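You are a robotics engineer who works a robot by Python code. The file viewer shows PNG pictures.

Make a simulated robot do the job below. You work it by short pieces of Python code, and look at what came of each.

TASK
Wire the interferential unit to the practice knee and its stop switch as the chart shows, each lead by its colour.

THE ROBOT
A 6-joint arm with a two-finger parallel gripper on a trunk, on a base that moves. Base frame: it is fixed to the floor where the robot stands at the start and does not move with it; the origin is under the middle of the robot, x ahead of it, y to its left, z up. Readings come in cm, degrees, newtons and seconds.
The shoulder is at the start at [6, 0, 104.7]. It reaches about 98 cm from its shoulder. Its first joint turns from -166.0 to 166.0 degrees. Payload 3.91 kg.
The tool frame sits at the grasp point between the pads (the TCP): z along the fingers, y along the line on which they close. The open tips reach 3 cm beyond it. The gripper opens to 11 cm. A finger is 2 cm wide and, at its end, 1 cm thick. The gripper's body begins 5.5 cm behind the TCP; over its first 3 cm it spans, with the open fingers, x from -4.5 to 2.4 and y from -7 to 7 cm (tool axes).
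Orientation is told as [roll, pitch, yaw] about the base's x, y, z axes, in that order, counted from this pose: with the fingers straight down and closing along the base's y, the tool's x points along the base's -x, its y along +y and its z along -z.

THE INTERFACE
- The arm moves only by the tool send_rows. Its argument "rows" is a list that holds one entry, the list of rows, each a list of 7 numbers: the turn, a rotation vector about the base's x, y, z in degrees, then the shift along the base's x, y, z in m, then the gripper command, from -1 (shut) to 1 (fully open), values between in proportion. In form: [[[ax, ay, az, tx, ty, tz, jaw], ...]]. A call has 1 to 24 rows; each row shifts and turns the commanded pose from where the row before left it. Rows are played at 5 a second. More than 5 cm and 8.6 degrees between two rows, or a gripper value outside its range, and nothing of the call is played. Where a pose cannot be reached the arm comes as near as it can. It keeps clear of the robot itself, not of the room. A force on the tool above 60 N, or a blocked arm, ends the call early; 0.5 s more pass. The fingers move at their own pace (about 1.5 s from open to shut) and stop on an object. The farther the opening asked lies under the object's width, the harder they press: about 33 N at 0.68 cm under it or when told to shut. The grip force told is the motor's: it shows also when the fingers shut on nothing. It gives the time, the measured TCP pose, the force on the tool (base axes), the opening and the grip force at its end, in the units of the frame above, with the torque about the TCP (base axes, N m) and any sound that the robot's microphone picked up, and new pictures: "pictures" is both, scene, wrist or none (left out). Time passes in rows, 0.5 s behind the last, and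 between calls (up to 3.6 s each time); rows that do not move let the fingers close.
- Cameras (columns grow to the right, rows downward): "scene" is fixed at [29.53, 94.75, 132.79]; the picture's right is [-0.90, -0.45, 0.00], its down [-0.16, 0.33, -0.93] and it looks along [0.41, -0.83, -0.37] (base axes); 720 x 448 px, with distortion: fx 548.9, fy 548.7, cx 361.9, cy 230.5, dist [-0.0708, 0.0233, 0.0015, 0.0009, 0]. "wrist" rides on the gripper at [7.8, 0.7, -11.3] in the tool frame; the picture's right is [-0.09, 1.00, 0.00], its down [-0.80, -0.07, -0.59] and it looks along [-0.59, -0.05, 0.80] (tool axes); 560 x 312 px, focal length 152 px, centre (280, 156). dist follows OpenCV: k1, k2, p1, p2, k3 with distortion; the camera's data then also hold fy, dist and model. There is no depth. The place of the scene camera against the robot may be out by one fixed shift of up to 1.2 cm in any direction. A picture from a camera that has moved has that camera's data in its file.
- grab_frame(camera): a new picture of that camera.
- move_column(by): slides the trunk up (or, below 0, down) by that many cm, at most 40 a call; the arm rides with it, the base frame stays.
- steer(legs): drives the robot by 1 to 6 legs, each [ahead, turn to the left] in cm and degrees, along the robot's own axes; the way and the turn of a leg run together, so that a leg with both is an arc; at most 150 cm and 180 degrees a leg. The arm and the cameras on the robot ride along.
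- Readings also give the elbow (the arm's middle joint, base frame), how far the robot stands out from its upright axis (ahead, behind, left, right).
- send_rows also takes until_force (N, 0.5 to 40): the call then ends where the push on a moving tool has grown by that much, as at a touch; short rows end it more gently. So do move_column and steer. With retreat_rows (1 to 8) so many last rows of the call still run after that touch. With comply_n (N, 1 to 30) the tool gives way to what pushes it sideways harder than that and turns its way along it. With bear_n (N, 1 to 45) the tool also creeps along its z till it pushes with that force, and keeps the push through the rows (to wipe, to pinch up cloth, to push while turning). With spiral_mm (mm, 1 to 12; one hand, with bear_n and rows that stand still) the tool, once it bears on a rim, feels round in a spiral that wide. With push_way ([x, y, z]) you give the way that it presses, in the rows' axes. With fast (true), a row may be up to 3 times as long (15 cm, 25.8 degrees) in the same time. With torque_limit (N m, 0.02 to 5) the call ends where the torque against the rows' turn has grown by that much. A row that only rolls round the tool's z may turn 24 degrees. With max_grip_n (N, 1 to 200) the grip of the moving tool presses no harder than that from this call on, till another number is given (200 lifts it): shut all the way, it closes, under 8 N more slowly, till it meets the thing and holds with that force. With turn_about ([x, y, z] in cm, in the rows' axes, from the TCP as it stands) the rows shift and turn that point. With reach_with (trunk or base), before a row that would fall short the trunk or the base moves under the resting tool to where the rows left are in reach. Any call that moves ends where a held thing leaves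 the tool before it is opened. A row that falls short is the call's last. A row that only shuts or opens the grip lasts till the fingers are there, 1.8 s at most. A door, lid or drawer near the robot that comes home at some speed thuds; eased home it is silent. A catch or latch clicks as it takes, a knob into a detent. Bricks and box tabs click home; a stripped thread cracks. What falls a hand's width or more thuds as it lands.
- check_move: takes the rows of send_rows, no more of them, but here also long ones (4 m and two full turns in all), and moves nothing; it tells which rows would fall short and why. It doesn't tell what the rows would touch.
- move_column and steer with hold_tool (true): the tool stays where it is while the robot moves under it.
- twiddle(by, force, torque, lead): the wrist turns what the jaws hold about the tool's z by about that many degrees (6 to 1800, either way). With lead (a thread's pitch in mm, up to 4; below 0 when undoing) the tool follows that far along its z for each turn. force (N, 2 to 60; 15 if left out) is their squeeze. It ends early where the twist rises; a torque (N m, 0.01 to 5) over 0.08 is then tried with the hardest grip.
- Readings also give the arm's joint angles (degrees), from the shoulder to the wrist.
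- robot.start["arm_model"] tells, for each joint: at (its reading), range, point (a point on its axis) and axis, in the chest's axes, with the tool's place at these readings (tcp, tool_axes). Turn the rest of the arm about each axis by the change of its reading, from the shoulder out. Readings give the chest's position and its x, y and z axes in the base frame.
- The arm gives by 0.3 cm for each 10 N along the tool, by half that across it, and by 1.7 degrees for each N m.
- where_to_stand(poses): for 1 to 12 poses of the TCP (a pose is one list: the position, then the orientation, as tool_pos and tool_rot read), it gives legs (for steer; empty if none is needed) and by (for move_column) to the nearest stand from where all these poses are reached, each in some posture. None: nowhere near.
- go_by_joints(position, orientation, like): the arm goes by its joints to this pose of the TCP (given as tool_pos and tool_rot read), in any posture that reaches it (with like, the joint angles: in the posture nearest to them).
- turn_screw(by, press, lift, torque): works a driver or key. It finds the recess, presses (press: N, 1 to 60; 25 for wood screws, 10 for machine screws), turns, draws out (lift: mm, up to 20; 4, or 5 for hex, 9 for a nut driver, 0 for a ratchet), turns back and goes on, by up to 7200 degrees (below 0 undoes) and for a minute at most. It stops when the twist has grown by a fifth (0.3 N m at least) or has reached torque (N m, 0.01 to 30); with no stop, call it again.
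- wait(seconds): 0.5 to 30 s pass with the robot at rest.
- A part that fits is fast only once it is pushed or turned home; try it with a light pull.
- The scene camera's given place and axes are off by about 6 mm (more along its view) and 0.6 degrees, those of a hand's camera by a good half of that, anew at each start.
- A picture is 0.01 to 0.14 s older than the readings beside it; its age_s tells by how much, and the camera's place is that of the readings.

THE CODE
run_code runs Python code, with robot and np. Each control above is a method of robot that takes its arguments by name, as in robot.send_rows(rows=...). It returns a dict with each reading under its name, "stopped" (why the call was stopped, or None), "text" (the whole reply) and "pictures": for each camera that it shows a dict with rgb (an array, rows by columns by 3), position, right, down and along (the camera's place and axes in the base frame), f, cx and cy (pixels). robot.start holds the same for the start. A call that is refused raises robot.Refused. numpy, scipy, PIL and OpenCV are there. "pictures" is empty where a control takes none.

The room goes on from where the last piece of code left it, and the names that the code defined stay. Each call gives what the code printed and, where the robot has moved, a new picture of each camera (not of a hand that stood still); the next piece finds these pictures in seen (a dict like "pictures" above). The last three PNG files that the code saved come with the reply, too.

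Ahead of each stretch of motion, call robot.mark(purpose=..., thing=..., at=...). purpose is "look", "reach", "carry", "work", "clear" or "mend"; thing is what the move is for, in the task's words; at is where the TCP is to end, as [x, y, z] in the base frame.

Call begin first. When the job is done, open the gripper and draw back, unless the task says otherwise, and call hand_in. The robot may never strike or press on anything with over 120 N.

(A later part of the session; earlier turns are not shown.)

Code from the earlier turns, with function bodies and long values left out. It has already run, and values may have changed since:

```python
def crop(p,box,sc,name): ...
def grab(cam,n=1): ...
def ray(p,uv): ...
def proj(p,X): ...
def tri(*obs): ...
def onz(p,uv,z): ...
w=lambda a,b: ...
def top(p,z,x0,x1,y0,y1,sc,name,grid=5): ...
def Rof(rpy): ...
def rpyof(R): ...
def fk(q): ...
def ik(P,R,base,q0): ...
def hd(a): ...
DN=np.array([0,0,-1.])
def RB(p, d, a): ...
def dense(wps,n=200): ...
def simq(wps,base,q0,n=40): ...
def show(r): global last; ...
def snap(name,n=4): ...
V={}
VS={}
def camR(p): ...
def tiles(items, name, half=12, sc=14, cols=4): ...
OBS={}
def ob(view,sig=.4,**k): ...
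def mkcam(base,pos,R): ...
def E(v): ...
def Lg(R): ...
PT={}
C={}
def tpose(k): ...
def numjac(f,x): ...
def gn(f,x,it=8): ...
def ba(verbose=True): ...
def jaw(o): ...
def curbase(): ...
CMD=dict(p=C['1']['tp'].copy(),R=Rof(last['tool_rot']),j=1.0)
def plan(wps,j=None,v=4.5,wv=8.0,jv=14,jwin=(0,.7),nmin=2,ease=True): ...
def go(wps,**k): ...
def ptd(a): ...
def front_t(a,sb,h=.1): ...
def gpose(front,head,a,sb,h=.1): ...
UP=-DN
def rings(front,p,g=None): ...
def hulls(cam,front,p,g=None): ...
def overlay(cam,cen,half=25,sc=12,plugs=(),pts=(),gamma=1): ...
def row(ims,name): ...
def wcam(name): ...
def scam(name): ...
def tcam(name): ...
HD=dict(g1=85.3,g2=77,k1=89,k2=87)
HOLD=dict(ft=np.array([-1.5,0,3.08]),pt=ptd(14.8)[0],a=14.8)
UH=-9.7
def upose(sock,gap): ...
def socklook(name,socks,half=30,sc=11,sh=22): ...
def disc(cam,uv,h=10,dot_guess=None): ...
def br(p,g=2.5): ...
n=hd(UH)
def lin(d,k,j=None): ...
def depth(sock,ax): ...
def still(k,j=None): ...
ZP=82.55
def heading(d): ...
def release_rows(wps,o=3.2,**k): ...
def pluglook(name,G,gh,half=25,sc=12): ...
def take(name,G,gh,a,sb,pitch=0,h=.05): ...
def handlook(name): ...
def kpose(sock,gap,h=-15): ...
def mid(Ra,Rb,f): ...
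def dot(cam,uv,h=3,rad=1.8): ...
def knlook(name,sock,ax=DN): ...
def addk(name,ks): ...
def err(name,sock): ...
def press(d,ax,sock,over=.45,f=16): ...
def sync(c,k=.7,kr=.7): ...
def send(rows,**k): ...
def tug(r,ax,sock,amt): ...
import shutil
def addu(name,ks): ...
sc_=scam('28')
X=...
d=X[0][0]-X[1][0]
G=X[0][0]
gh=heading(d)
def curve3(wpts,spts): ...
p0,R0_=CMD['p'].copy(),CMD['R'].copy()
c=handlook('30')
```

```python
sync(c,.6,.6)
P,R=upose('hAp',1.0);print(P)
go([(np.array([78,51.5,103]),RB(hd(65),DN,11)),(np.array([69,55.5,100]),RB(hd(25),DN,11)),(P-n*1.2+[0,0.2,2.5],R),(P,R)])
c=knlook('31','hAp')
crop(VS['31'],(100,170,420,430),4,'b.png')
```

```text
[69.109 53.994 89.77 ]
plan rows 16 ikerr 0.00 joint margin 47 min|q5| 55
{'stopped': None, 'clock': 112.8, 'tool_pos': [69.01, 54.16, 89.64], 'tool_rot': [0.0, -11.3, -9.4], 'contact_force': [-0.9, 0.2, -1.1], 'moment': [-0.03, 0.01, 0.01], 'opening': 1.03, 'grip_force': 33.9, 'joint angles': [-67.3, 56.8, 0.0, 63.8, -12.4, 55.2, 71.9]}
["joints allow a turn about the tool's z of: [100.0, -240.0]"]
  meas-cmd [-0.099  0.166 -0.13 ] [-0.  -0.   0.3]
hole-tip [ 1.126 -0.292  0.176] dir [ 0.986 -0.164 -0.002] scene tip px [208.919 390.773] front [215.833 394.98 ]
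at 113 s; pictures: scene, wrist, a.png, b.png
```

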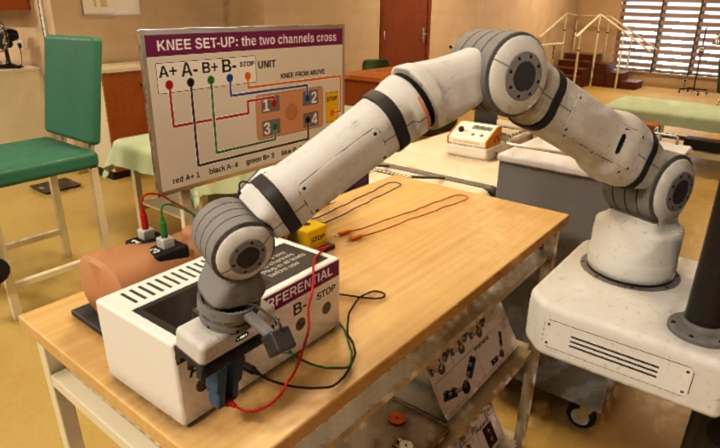

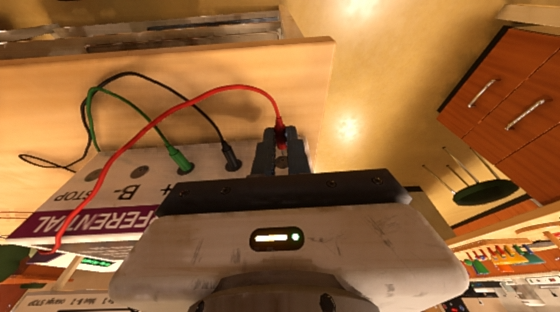

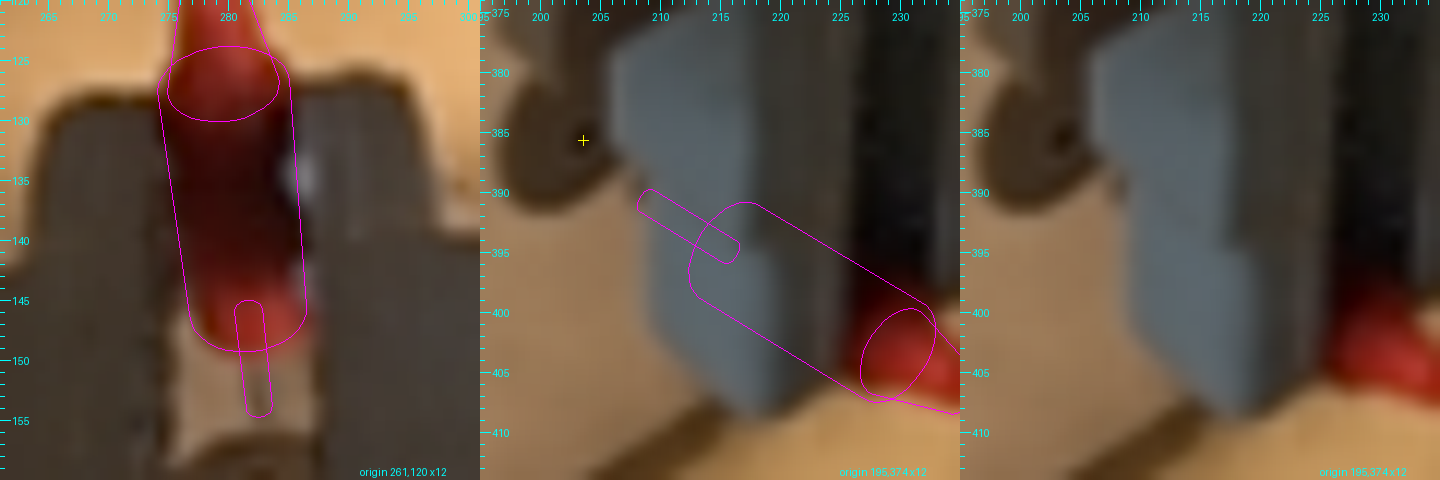

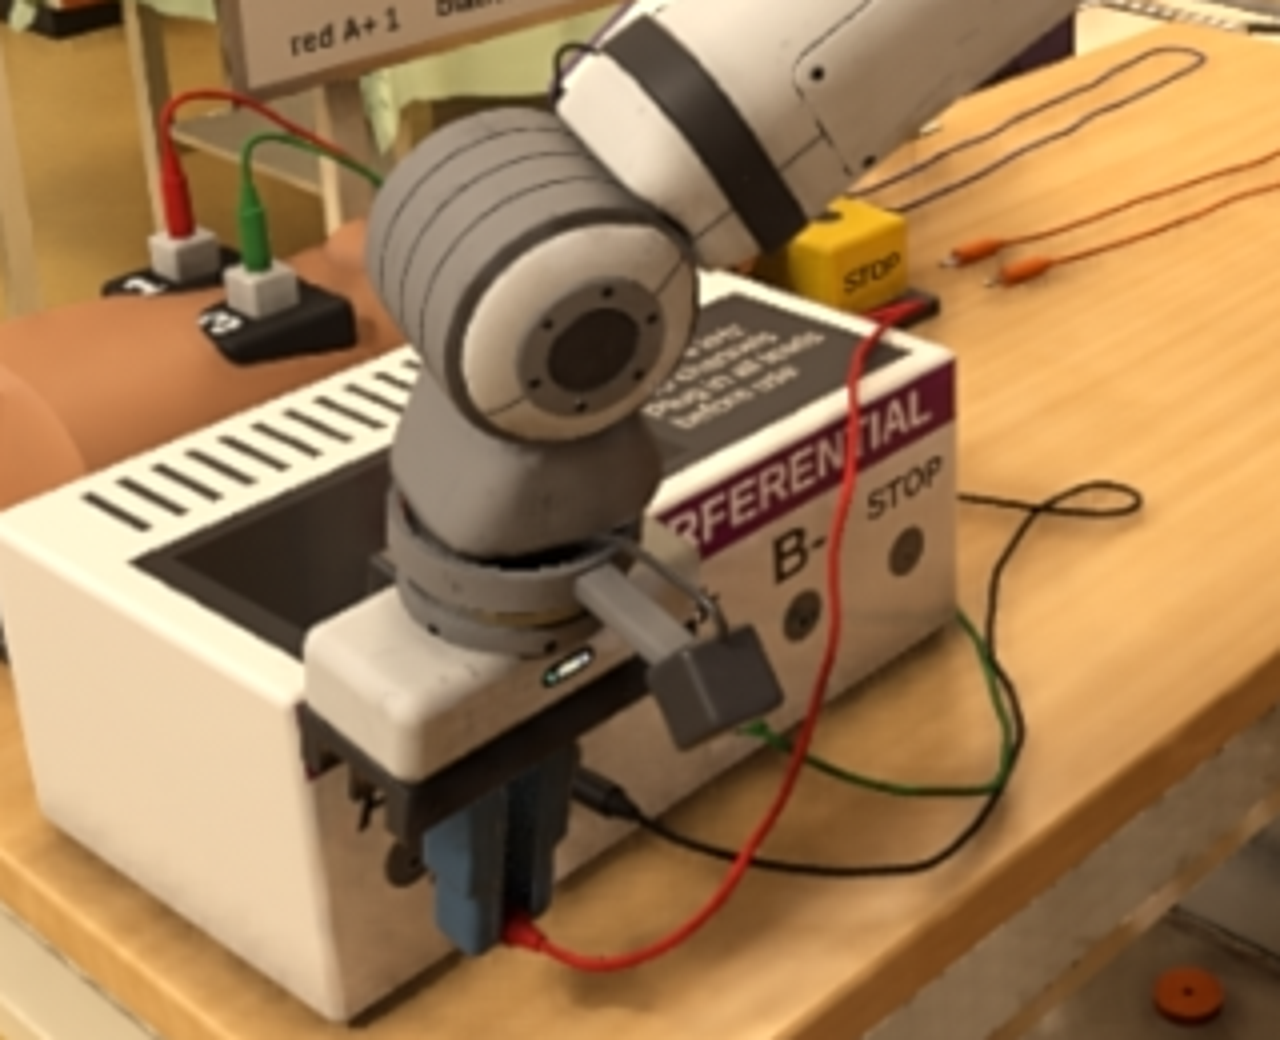

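```python
V['31']['rgb']=grab('wrist',10)['rgb'];c=wcam('31')
a=dot(c,proj(c,PT['hAp']),4,2.0);print(a,proj(c,PT['hAp']))
addu('31',['Bm']);ob('31',.3,hAp=a)
tiles([(br(c),a,'hAp',[a]),(br(c,1.5),proj(c,PT['Bm']),'Bm',[OBS[('31','Bm')][:2]]),(br(VS['31'],1.8),(207,388),'tip',[])],'a.png',half=12,sc=16)
ba(['hAp']);d=err('31','hAp');print(d@n,d-n*(d@n));c=C['31'];print(proj(C['S'],c['tp']+c['tR']@(HOLD['ft']+HOLD['pt']*1.35)))
```

```text
[282.695 159.983] [282.515 161.4  ]
chi2 72.7 dof 211 S [ 0.183  0.747 -0.765 -0.015  0.812  0.476] 
M [-0.048 -0.067  0.051 -0.12  -0.101  0.178] sdM [0.052 0.032 0.073 0.069 0.114 0.073] F [-0.053  0.09   0.008]
 view 18 [-0.027 -0.054 -0.057  0.022 -0.034 -0.001]
 view 22 [-0.013  0.011 -0.033 -0.064  0.032 -0.091]
 view 26 [-0.039 -0.123 -0.08  -0.023 -0.019  0.021]
 view 31 [-0.01  -0.091  0.05   0.021  0.059 -0.041]
  hAp [73.473 53.259 86.923] [0.08 0.04 0.09]
hole-tip [ 1.073 -0.246  0.048] pose-cmd [-0.11   0.076 -0.081]
1.0988822338947435 [-0.01  -0.061  0.048]
[208.762 389.66 ]
at 113 s; pictures: a.png
```

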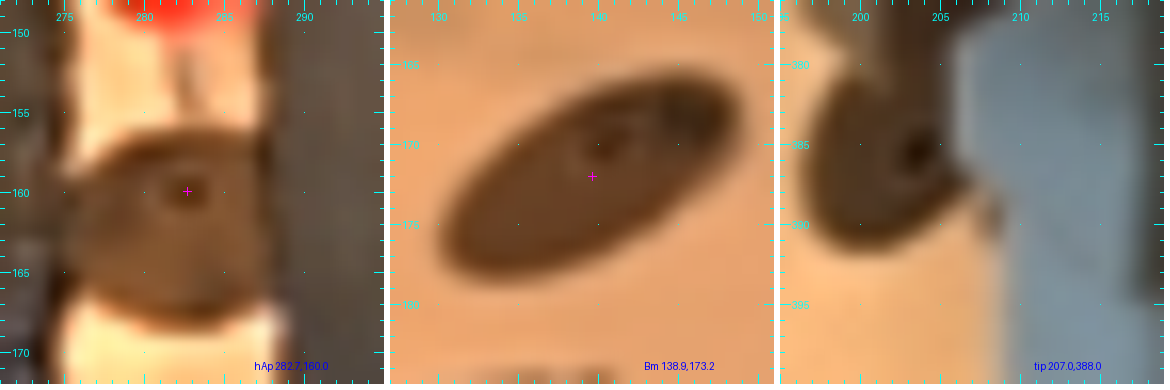

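```python
sync(C['31'],1);d=d+DN*.03
robot.mark(purpose='work',thing='red lead plug into unit A+',at=upose('hAp',-1.35)[0].tolist())
def tug(r,ax,sock,comp,pull=3.5):
    if 'snap' not in r['text']: print('NO SNAP');return
    push=-np.array(r['contact_force'])@ax
    r=send(lin(-ax*(push+pull)*comp,2)+still(2));depth(sock,ax)
r=press(d,n,'hAp',over=.8,f=17)
tug(r,n,'hAp',.04)
c=knlook('32','hAp')
crop(c,(0,60,320,280),4.4,'b.png')
```

```text
{'stopped': "stopped in row 15: the force on the tool changed by as much as was asked; the commanded pose now lies on the row's line, as far along as the tool got", 'clock': 116.6, 'tool_pos': [71.43, 53.6, 89.89], 'tool_rot': [-0.3, -10.7, -9.6], 'contact_force': [-3.5, -2.1, 1.0], 'moment': [-0.07, 0.06, -0.06], 'opening': 1.03, 'grip_force': 33.3, 'joint angles': [-65.4, 58.8, 0.0, 59.7, -11.5, 57.4, 69.4]}
["joints allow a turn about the tool's z of: [100.0, -240.0]", 'heard: snap', "stopped in row 15: the force on the tool changed by as much as was asked; the commanded pose now lies on the row's line, as far along as the tool got"]
  meas-cmd [0. 0. 0.] [-0.206  0.6   -0.138]
  pin depth 1.35 side [-0.003 -0.019  0.12 ]
{'stopped': None, 'clock': 117.4, 'tool_pos': [71.41, 53.6, 89.87], 'tool_rot': [0.0, -11.1, -9.8], 'contact_force': [1.2, -2.8, -1.1], 'moment': [-0.07, 0.05, -0.04], 'opening': 1.03, 'grip_force': 32.7, 'joint angles': [-65.5, 58.5, 0.0, 60.2, -11.9, 56.9, 69.9]}
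['mean force: [0.55, -2.61, -0.22]', "joints allow a turn about the tool's z of: [100.0, -240.0]"]
  meas-cmd [ 0.24  -0.044 -0.02 ] [ 0.018  0.156 -0.281]
  pin depth 1.35 side [-0.003 -0.017  0.124]
hole-tip [-1.279  0.252 -0.069] dir [ 0.985 -0.17  -0.003] scene tip px [197.393 381.254] front [203.983 385.301]
at 117 s; pictures: scene, wrist, a.png, b.png
```

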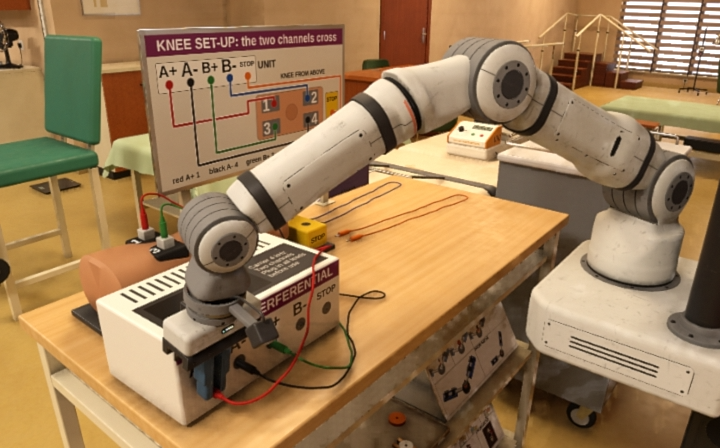

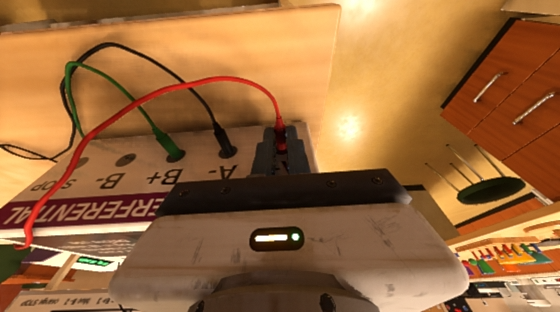

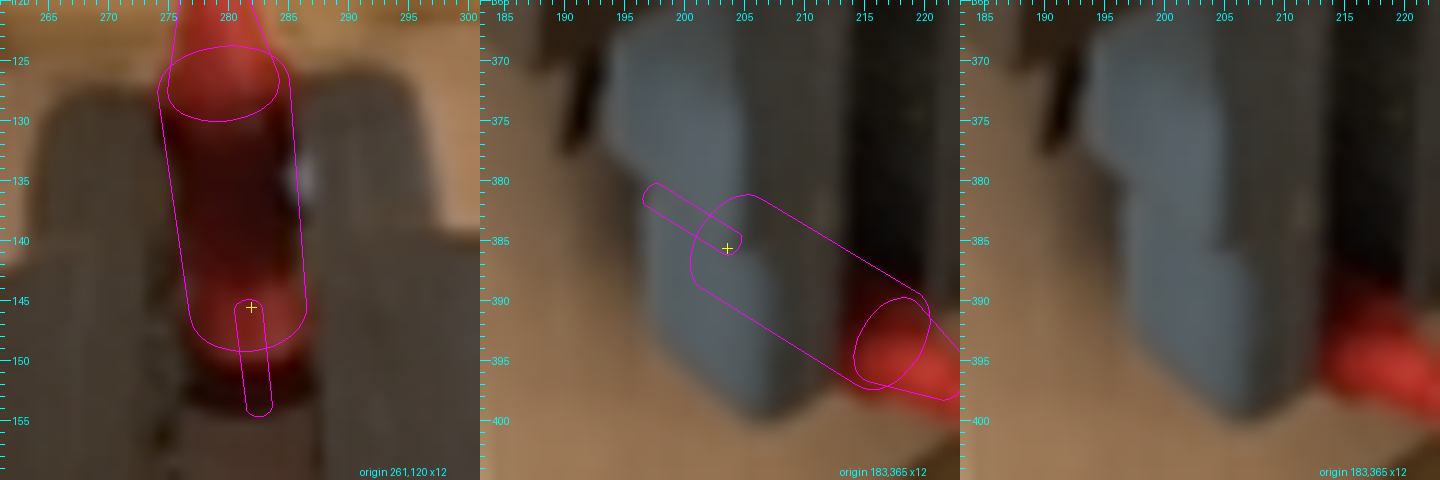

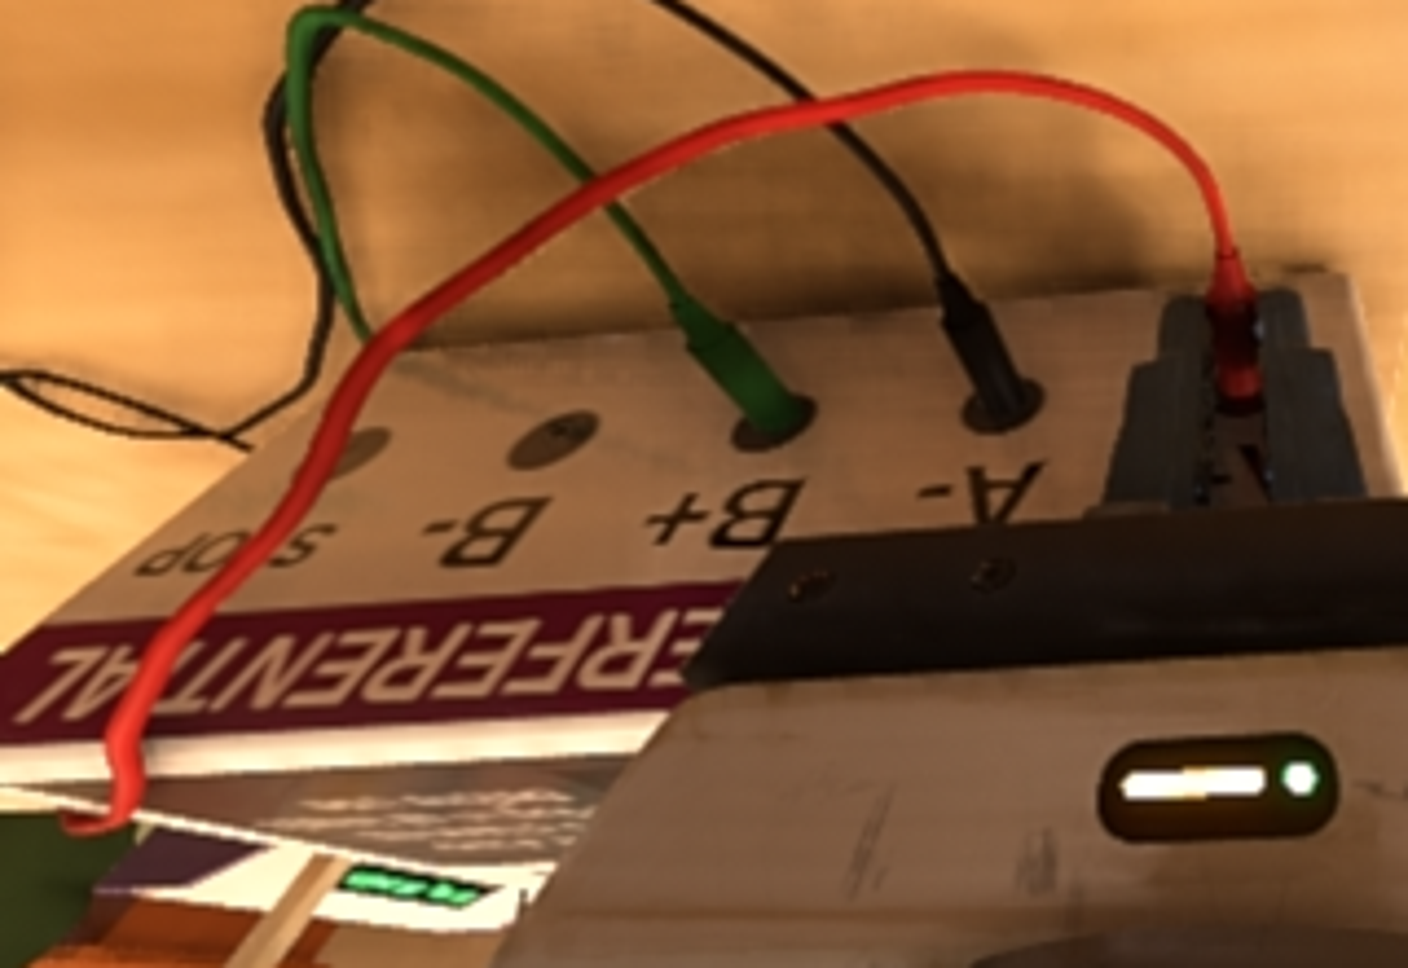

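```python
r=send(lin(-n*.14-hd(UH+90)*.07,1)+still(2));dp=depth('hAp',n)
sc_=scam('32');G=PT['hBm'];gh=UH
def redline(cam,v0,v1,u0,u1):
    a=cam['rgb'].astype(float);m=(a[...,0]-2.2*a[...,1])*(a[...,2]<a[...,1]*1.05);out=[]
    for v in range(v0,v1,4):
        j=m[v,u0:u1].argmax();out.append((u0+j+.5,v+.5))
    return out
sp=redline(sc_,256,400,255,325);print(sp)
curve3([(a/4.4,60+b/4.4) for a,b in [(990,82),(750,125),(600,190),(400,330),(320,460),(240,570),(160,660),(122,740)]],sp)
# chart
c18=wcam('18');
pL=onz(c,(0,0),82);pL=onz(C['12'],(343,86),82.3);pR=onz(c18,(463,86),82.3);print('posts',pL,pR,onz(C['S'],(324.5,203),82.3),heading(pL-pR))
def onplane(cam,uv,p,nn): o,d=ray(cam,uv);return o+d*((p-o)@nn)/(d@nn)
nn=hd(heading(pL-pR)-90)
print('bottom left corner',tri((c18,(225,53)),(C['12'],(333,27)),(C['S'],(160,197))))
for uv in [(160,197),(138,29),(345,24),(344.5,146)]:print(onplane(C['S'],uv,pL-nn*1.2,nn))
```

```text
{'stopped': None, 'clock': 118.1, 'tool_pos': [71.39, 53.59, 89.86], 'tool_rot': [0.1, -11.5, -9.7], 'contact_force': [5.0, 0.4, 0.2], 'moment': [-0.01, -0.1, 0.01], 'opening': 1.03, 'grip_force': 32.8, 'joint angles': [-65.5, 58.2, 0.0, 60.8, -12.2, 56.3, 70.1]}
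['mean force: [4.67, -0.2, -0.66]', "joints allow a turn about the tool's z of: [100.0, -240.0]"]
  meas-cmd [ 0.37  -0.009 -0.03 ] [ 0.048 -0.255 -0.162]
  pin depth 1.35 side [-0.003 -0.018  0.138]
[(np.float64(316.5), 256.5), (np.float64(315.5), 260.5), (np.float64(313.5), 264.5), (np.float64(324.5), 268.5), (np.float64(314.5), 272.5), (np.float64(313.5), 276.5), (np.float64(311.5), 280.5), (np.float64(313.5), 284.5), (np.float64(311.5), 288.5), (np.float64(312.5), 292.5), (np.float64(311.5), 296.5), (np.float64(310.5), 300.5), (np.float64(309.5), 304.5), (np.float64(308.5), 308.5), (np.float64(308.5), 312.5), (np.float64(308.5), 316.5), (np.float64(308.5), 320.5), (np.float64(308.5), 324.5), (np.float64(307.5), 328.5), (np.float64(307.5), 332.5), (np.float64(305.5), 336.5), (np.float64(303.5), 340.5), (np.float64(302.5), 344.5), (np.float64(301.5), 348.5), (np.float64(298.5), 352.5), (np.float64(296.5), 356.5), (np.float64(295.5), 360.5), (np.float64(292.5), 364.5), (np.float64(290.5), 368.5), (np.float64(287.5), 372.5), (np.float64(283.5), 376.5), (np.float64(279.5), 380.5), (np.float64(276.5), 384.5), (np.float64(272.5), 388.5), (np.float64(268.5), 392.5), (np.float64(262.5), 396.5)]
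(224.99999999999997, 78.63636363636363) (array([65.3 , 50.84, 87.02]), [0.03, 0.03]) along -7.66 left 14.83
(170.45454545454544, 88.4090909090909) (array([64.54, 47.18, 88.17]), [0.03, 0.03]) along -7.79 left 11.10
(136.36363636363635, 103.18181818181819) (array([64.46, 45.04, 89.38]), [0.02, 0.02]) along -7.51 left 8.98
(90.9090909090909, 135.0) (array([65.19, 41.13, 90.65]), [0.01, 0.01]) along -6.13 left 5.24
(72.72727272727272, 164.54545454545453) (array([66.39, 38.84, 91.91]), [0.02, 0.02]) along -4.56 left 3.19
(54.54545454545454, 189.54545454545453) (array([67.51, 36.32, 93.  ]), [0.01, 0.01]) along -3.04 left 0.89
(36.36363636363636, 210.0) (array([68.2 , 34.63, 94.15]), [0.02, 0.02]) along -2.07 left -0.65
(27.727272727272727, 228.18181818181816) (array([69.45, 32.11, 94.87]), [0.01, 0.01]) along -0.41 left -2.93
posts [111.661  15.058  82.3  ] [102.81  -27.936  82.3  ] [103.086 -27.52   82.3  ] 78.36620087799241
bottom left corner (array([112.01,  21.64,  97.17]), [0.11, 0.08, 0.1])
[111.828  21.818  97.149]
[111.905  22.191 128.99 ]
[100.333 -34.014 128.968]
[100.347 -33.946  97.3  ]
at 118 s; pictures: scene, wrist
```

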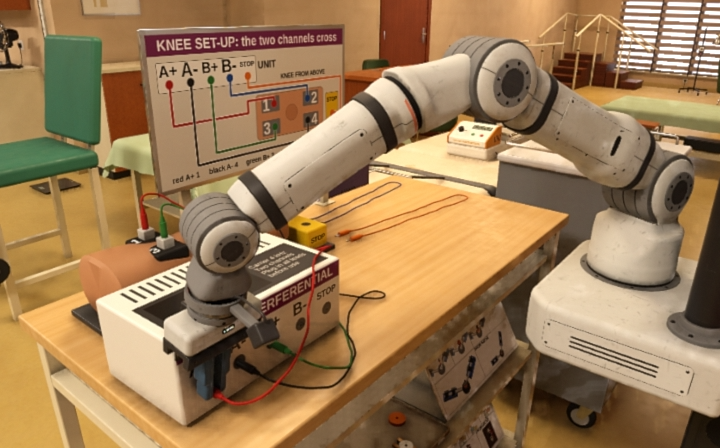

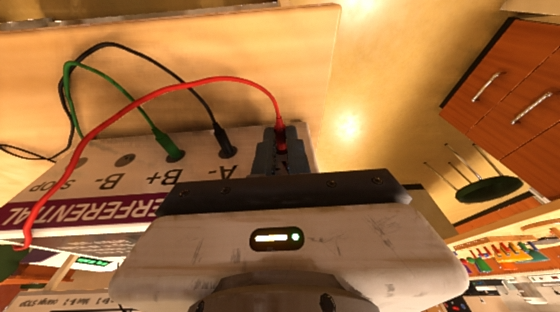

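```python
_H=dict(HOLD)
for zc in (106.7,94.7):
  for a in (35,50):
    for h in (-10,-20):
      HOLD.update(ft=front_t(a,2,.05),a=a);P,R=kpose('sw',-1.35,h);Pg,Rg=gpose(PT['o2'],70,a,2)
      Q,e=simq([(Pg,Rg),(Pg+[-1,1,6],Rg),(P+[-3,0,8],R),(P,R)],(20.08,-1.22,-11.6,zc),[0,40,0,100,60,50,-120])
      print(zc,a,h,Q[0].round(0),Q[-1].round(0),np.abs(Q[:,5]).min().round(0))
HOLD.update(_H)
c=wcam('20');sc_=scam('24');G=PT['sw'];gh=-10
c=wcam('27');sc_=scam('28')
curve3([(500,166),(530,163),(500,175),(470,186),(445,200),(428,217)],[(239,190),(239,183),(243,181),(252,185),(263,198),(272,215),(284,237),(292,250)])
```

```text
106.7 35 -10 [   8.   53.    0.   87.   48.   51. -124.] [ -19.   40.    0.  117. -153.   33.  -13.] 9.0
106.7 35 -20 [   8.   53.    0.   87.   48.   51. -124.] [ -23.   41.    0.  114. -132.   35.  -22.] 17.0
106.7 50 -10 [  12.   57.    0.   86.   61.   61. -137.] [ -18.   37.    0.  110. -119.   12.  -47.] 10.0
106.7 50 -20 [  12.   57.    0.   86.   61.   61. -137.] [-21.  38.   0. 108. -97.  18. -60.] 18.0
94.7 35 -10 [   8.   42.    0.   87.   42.   59. -114.] [ -19.   25.    0.  116. -135.   21.  -32.] 14.0
94.7 35 -20 [   8.   42.    0.   87.   42.   59. -114.] [ -23.   27.    0.  113. -112.   27.  -46.] 25.0
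94.7 50 -10 [  12.   45.    0.   87.   56.   67. -127.] [ -18.   25.    0.  107.  -50.   14. -119.] 14.0
94.7 50 -20 [  12.   45.    0.   87.   56.   67. -127.] [ -21.   26.    0.  105.  -57.   22. -102.] 22.0
(500, 166) (array([95.34, 17.22, 99.99]), [0.01, 0.01]) along 1.21 left 17.15
(530, 163) (array([ 95.41,  16.71, 101.18]), [0.0, 0.0]) along 1.36 left 16.66
(500, 175) (array([ 94.81,  17.83, 100.26]), [0.0, 0.0]) along 0.58 left 17.66
(470, 186) (array([90.85, 11.96, 92.15]), [0.03, 0.03]) along -2.30 left 11.19
(445, 200) (array([87.96, 11.88, 87.82]), [0.01, 0.01]) along -5.13 left 10.61
(428, 217) (array([85.89, 14.63, 87.86]), [0.55, 0.55]) along -7.65 left 12.96
at 118 s; pictures: none, as the robot has not moved
```

```python
G=np.r_[PT['o2'][:2],ZP];gh=70
P,R=gpose(G,gh,35,2.3);print(P)
p0,R0_=CMD['p'].copy(),CMD['R'].copy()
rows=release_rows([(p0-R0_[:,2]*7,R0_),(np.array([73,33,103]),mid(R0_,R,.3)),(P+UP*16-hd(gh)*.5,R)])
robot.mark(purpose='reach',thing='orange lead plug for the stop switch',at=P.tolist())
r=send(rows);assert not r['stopped']
r=robot.move_column(by=-12);show(r);CMD['p']=CMD['p']+DN*12
c=pluglook('33',G,gh)
crop(VS['33'],(100,170,420,430),4,'b.png')
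```

```text
[ 87.056 -12.038  85.131]
plan rows 21 ikerr 0.00 joint margin 34 min|q5| 28
{'stopped': None, 'clock': 123.8, 'tool_pos': [87.02, -12.38, 101.0], 'tool_rot': [-0.1, -35.3, 70.0], 'contact_force': [0.2, -0.3, -1.2], 'moment': [0.02, 0.0, -0.01], 'opening': 3.17, 'grip_force': 0.1, 'joint angles': [8.8, 38.6, 0.0, 85.9, 40.7, 62.5, -111.8]}
["joints allow a turn about the tool's z of: [280.0, -60.0]"]
  meas-cmd [ 0.135  0.128 -0.131] [ 0.254 -0.179 -0.058]
{'stopped': None, 'clock': 125.9, 'tool_pos': [87.1, -12.36, 89.1], 'tool_rot': [0.0, -35.2, 69.9], 'contact_force': [0.4, 0.1, 0.9], 'moment': [-0.01, 0.03, -0.02], 'opening': 3.17, 'grip_force': 0.0, 'joint angles': [8.7, 38.6, 0.0, 85.9, 40.6, 62.4, -111.7]}
pose-cmd [ 0.228  0.093 -0.12 ] [ 0.224 -0.06  -0.198] front px [281.282 111.95 ] [339.176 234.583]
at 126 s; pictures: scene, wrist, a.png, b.png
```

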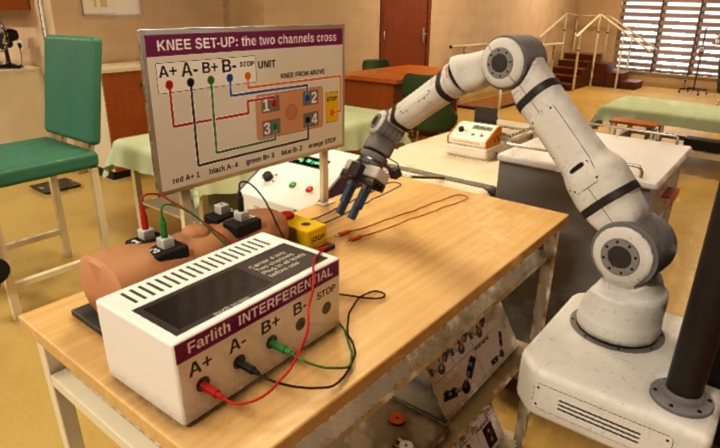

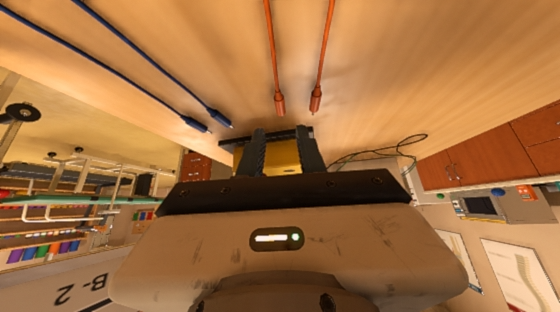

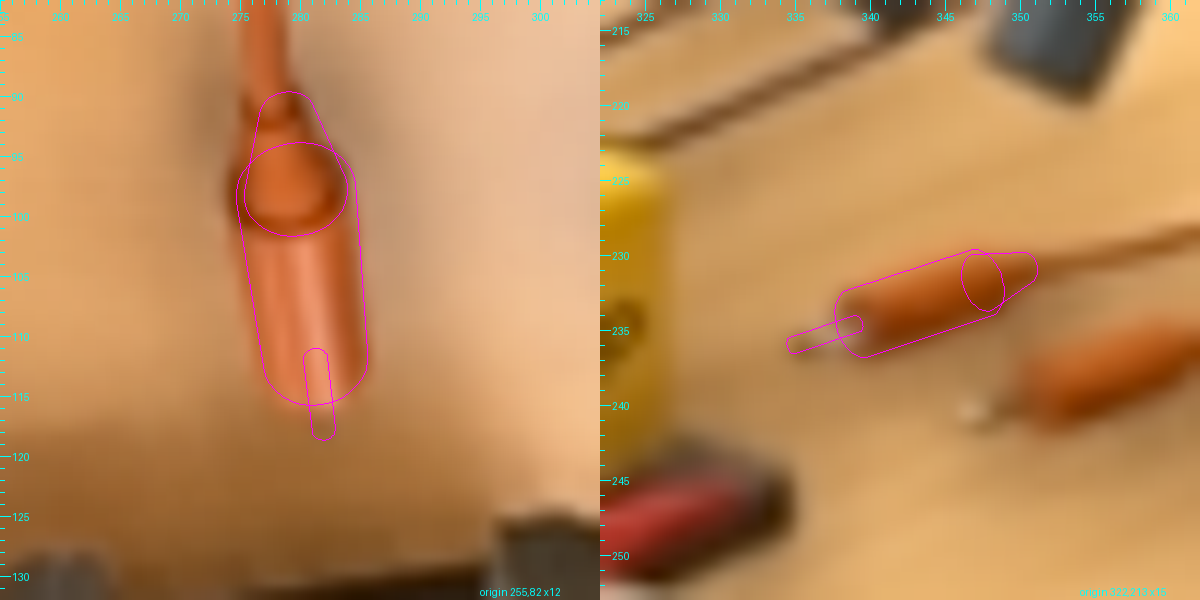

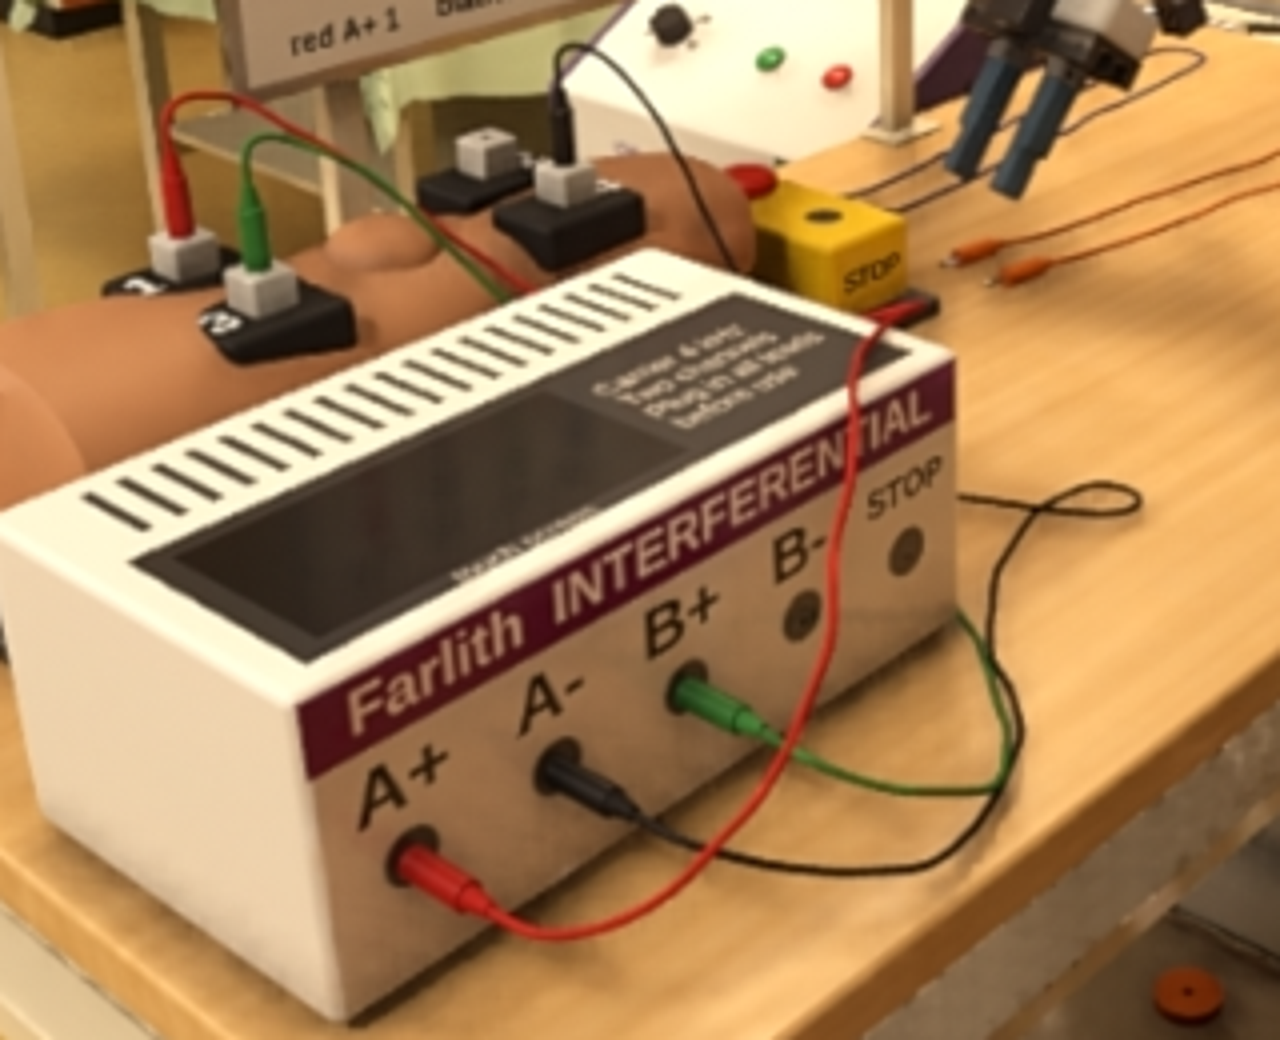

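```python
sync(c,.9,.9);gh=72
c=take('34',G,gh,35,2.3);shutil.copy('a.png','c.png')
assert 1.0<last['opening']<1.15
P,R=kpose('sw',.9,-20)
robot.mark(purpose='carry',thing='orange lead plug to the stop switch',at=kpose('sw',-1.35,-20)[0].tolist())
p0,R0_=CMD['p'].copy(),CMD['R'].copy()
go([(p0+[0,1.5,5],R0_),(np.array([87,-4,96.5]),mid(R0_,R,.6)),(P+[-.3,-.5,2.5],R),(P,R)])
c=knlook('35','sw')
tiles([(br(c,1.5),proj(c,PT[k]),k,[proj(c,PT[k]),dot(c,proj(c,PT[k]),4,2.0)]) for k in ['s2','sw']],'b.png',half=12,sc=16,cols=5)
```

```text
plan rows 5 ikerr 0.00 joint margin 52 min|q5| 61
{'stopped': None, 'clock': 127.8, 'tool_pos': [87.15, -12.06, 85.18], 'tool_rot': [0.0, -34.5, 72.2], 'contact_force': [-0.5, -0.3, 0.3], 'moment': [0.02, 0.0, 0.0], 'opening': 1.05, 'grip_force': 33.0, 'joint angles': [8.2, 42.0, 0.0, 86.1, 40.7, 60.4, -115.3]}
['mean force: [0.0, -0.08, -0.25]', "joints allow a turn about the tool's z of: [280.0, -50.0]"]
  meas-cmd [-0.011  0.015  0.099] [-0.476  0.154  0.2  ]
{'ft': array([-1.171,  0.   ,  3.91 ]), 'pt': array([-0.819,  0.   ,  0.574]), 'a': 35}
plan rows 20 ikerr 0.00 joint margin 35 min|q5| 23
{'stopped': None, 'clock': 132.3, 'tool_pos': [88.49, 1.39, 93.52], 'tool_rot': [0.1, 55.2, 160.2], 'contact_force': [-0.2, 0.7, -0.4], 'moment': [0.02, 0.01, 0.0], 'opening': 1.06, 'grip_force': 33.3, 'joint angles': [-23.4, 24.0, 0.0, 113.2, -105.8, 26.8, -53.0]}
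["joints allow a turn about the tool's z of: [220.0, -120.0]"]
  meas-cmd [-0.306 -0.016  0.127] [-0.122 -0.169  0.118]
hole-tip [ 0.232  0.005 -1.055] dir [ 0.004 -0.002 -1.   ] scene tip px [306.737 219.693] front [306.6   213.929]
at 132 s; pictures: scene, wrist, c.png, a.png, b.png
```

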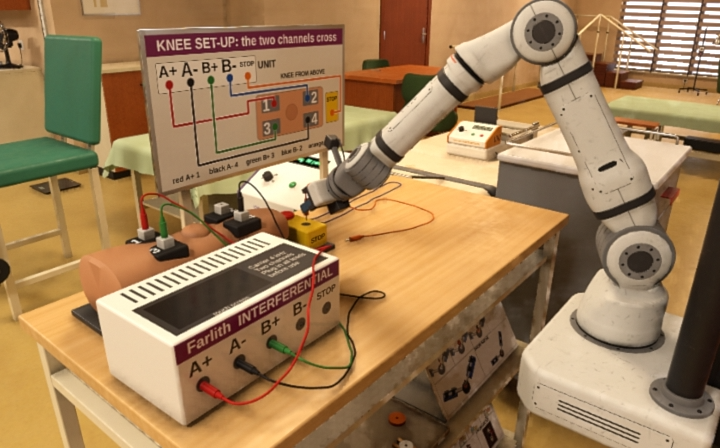

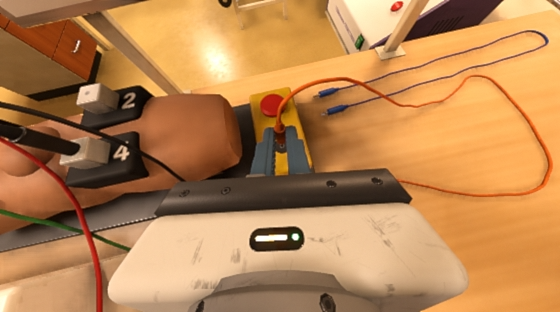

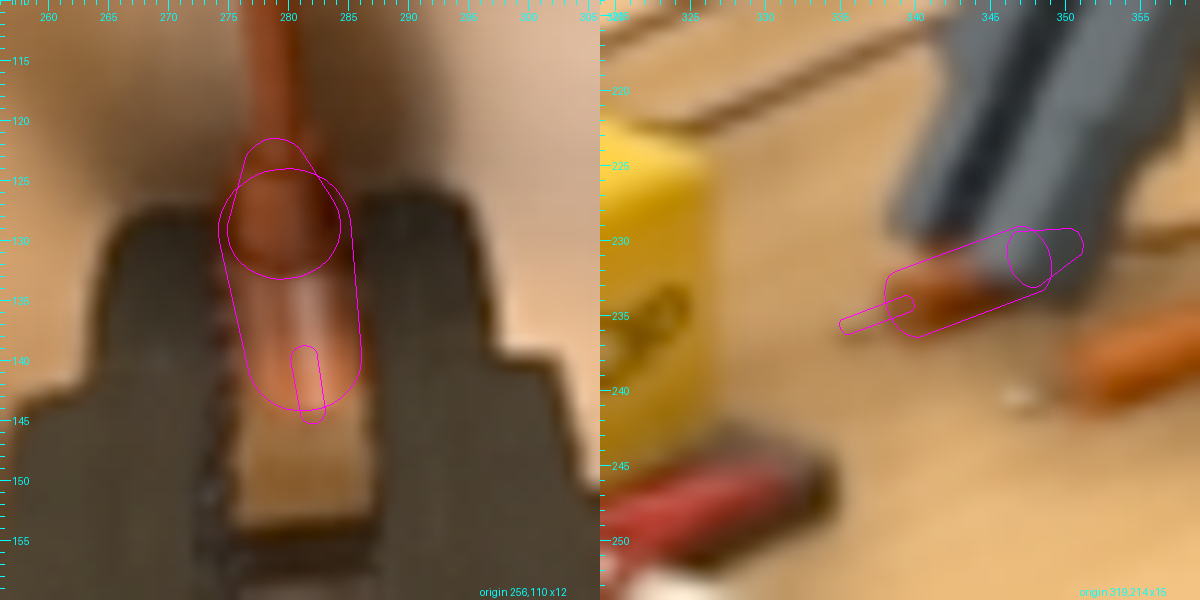

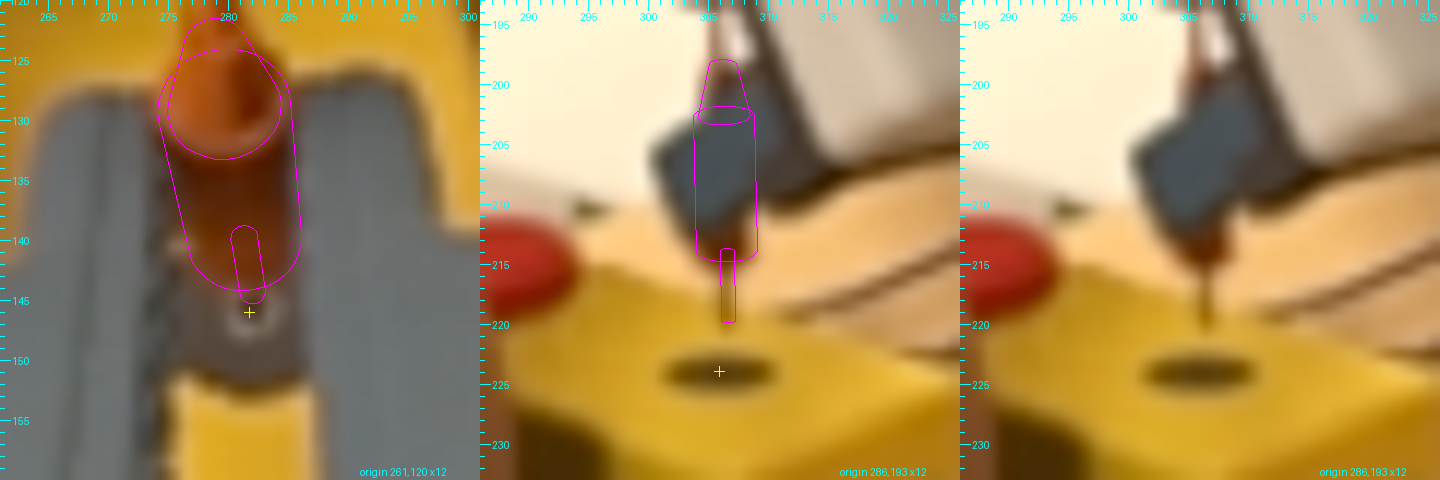

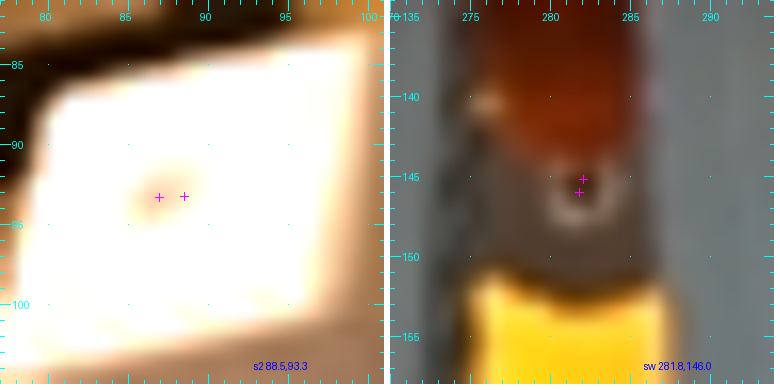

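```python
addk('35',['s2']);ob('35',.4,sw=(281.8,146.0))
ba(['sw','s2'])
HOLD['ft']=HOLD['ft']+ptd(35)[1]*.03
d=err('35','sw');sync(C['35'],1)
robot.mark(purpose='work',thing='orange lead plug into the stop switch',at=kpose('sw',-1.35,-20)[0].tolist())
r=press(d,DN,'sw',over=1.3,f=16)
tug(r,DN,'sw',.058)
c=knlook('36','sw')
top(c,82.2,65,110,-60,5,20,'b.png')
```

```text
chi2 75.1 dof 221 S [ 0.166  0.742 -0.779 -0.015  0.793  0.48 ] 
M [-0.047 -0.072  0.057 -0.131 -0.115  0.171] sdM [0.052 0.032 0.071 0.067 0.112 0.066] F [-0.053  0.089  0.009]
 view 22 [-0.014  0.01  -0.031 -0.066  0.031 -0.092]
 view 26 [-0.05  -0.122 -0.083 -0.022 -0.017  0.02 ]
 view 31 [-0.011 -0.091  0.053  0.019  0.058 -0.042]
 view 35 [ 0.064  0.002  0.001  0.011 -0.016 -0.052]
  s2 [100.891  16.222  95.746] [0.06 0.05 0.07]
  sw [91.17   0.541 87.945] [0.06 0.07 0.1 ]
hole-tip [ 0.194  0.03  -1.034] pose-cmd [-0.242 -0.013  0.128]
{'stopped': "stopped in row 15: the force on the tool changed by as much as was asked; the commanded pose now lies on the row's line, as far along as the tool got", 'clock': 135.8, 'tool_pos': [88.71, 1.49, 91.22], 'tool_rot': [0.3, 55.8, 160.0], 'contact_force': [-3.3, -1.4, 2.9], 'moment': [-0.11, -0.02, -0.04], 'opening': 1.06, 'grip_force': 32.9, 'joint angles': [-23.5, 26.6, 0.0, 113.6, -111.6, 28.5, -46.2]}
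["joints allow a turn about the tool's z of: [220.0, -120.0]", 'heard: snap', "stopped in row 15: the force on the tool changed by as much as was asked; the commanded pose now lies on the row's line, as far along as the tool got"]
  meas-cmd [0. 0. 0.] [-0.355 -0.565 -0.293]
  pin depth 1.24 side [-0.003  0.029  0.   ]
{'stopped': None, 'clock': 136.9, 'tool_pos': [88.76, 1.47, 91.26], 'tool_rot': [0.3, 55.1, 160.1], 'contact_force': [-1.0, 0.8, -5.1], 'moment': [0.03, 0.14, 0.0], 'opening': 1.06, 'grip_force': 32.9, 'joint angles': [-23.4, 26.4, 0.0, 113.4, -110.3, 27.8, -47.7]}
['mean force: [-0.84, -0.19, -3.86]', "joints allow a turn about the tool's z of: [220.0, -120.0]"]
  meas-cmd [ 0.05  -0.02  -0.331] [-0.118  0.093 -0.192]
  pin depth 1.23 side [-0.003  0.032  0.   ]
hole-tip [-0.005  0.02   1.214] dir [ 0.002 -0.003 -1.   ] scene tip px [306.15  229.099] front [305.995 223.419]
at 137 s; pictures: scene, wrist, a.png, b.png
```

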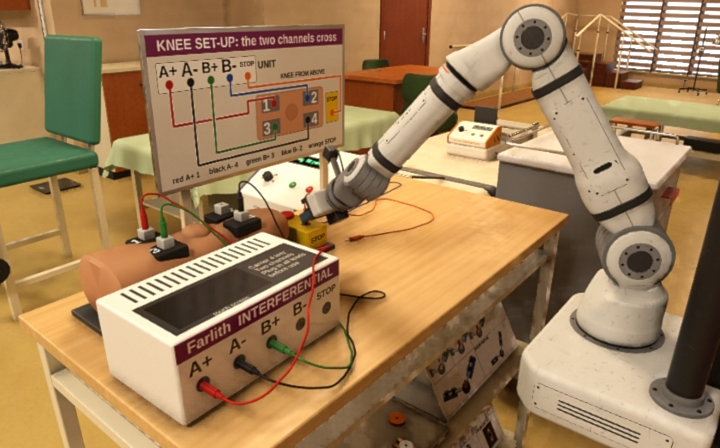

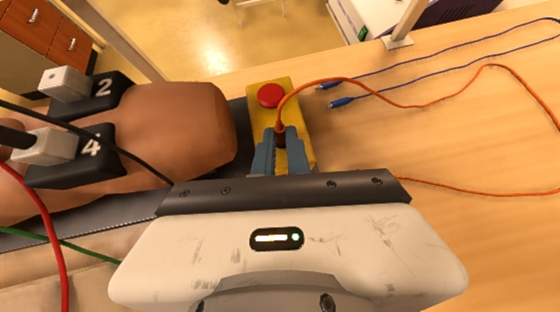

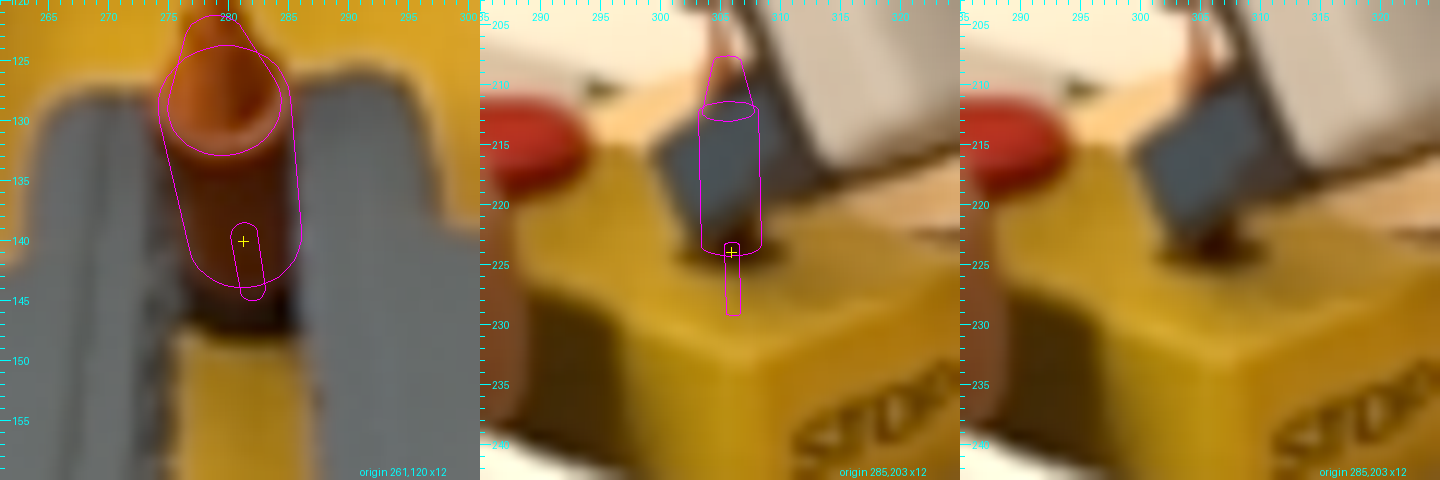

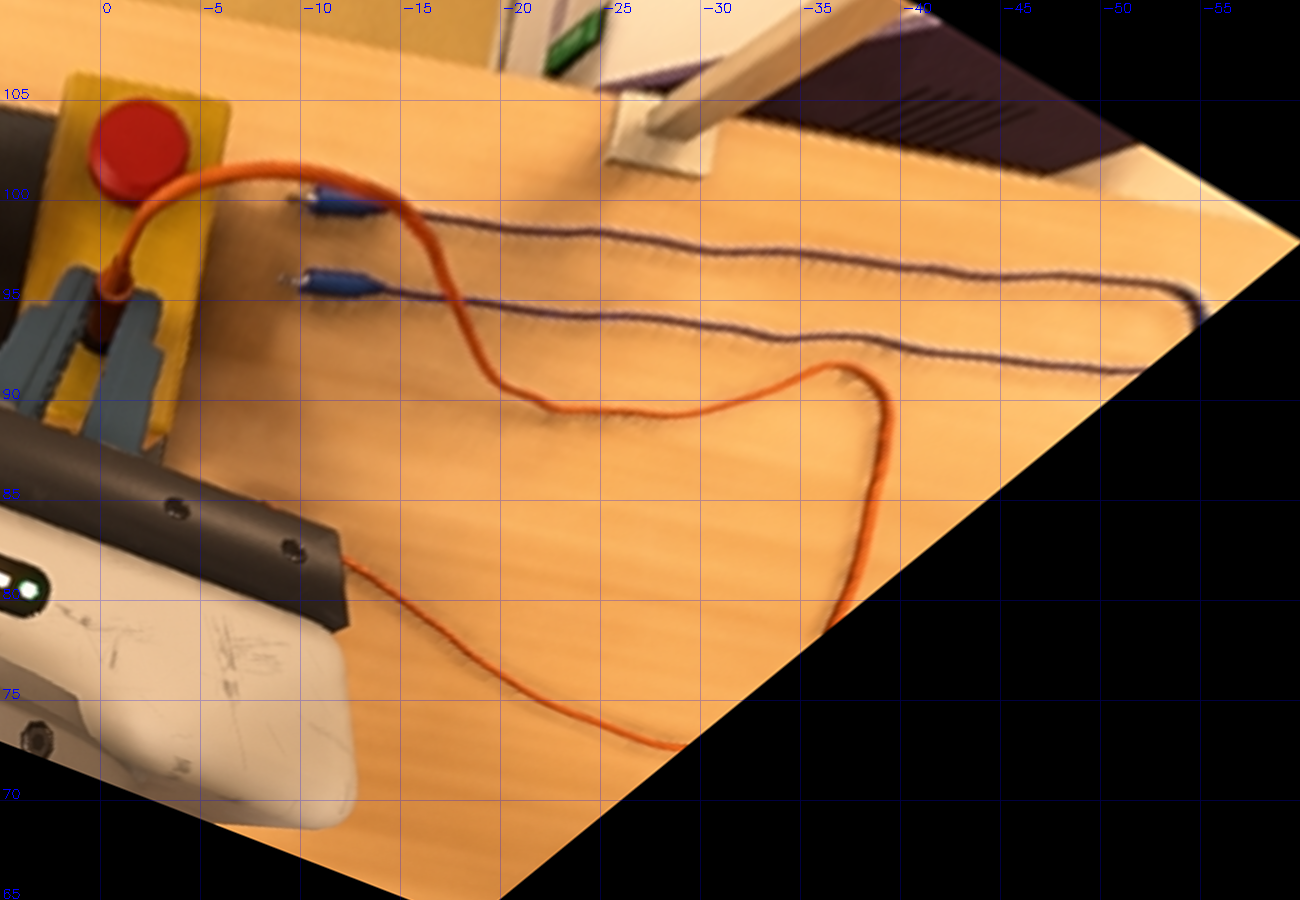

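```python
sc_=scam('36');G=np.array([84.2,-8.6,ZP]);gh=55
row([overlay(sc_,proj(sc_,G-hd(gh)),15,22,plugs=[(G,hd(gh))]),overlay(sc_,proj(sc_,G-hd(gh)),15,22)],'a.png');print(proj(sc_,G),proj(sc_,G-hd(gh)*3.6))
row([overlay(c,proj(c,PT[k]-hd(HD[k])),15,20,plugs=[(PT[k],hd(HD[k]))]) for k in ('b1','b2')],'b.png')
```

```text
[353.172 238.346] [366.793 235.709]
at 137 s; pictures: a.png, b.png
```

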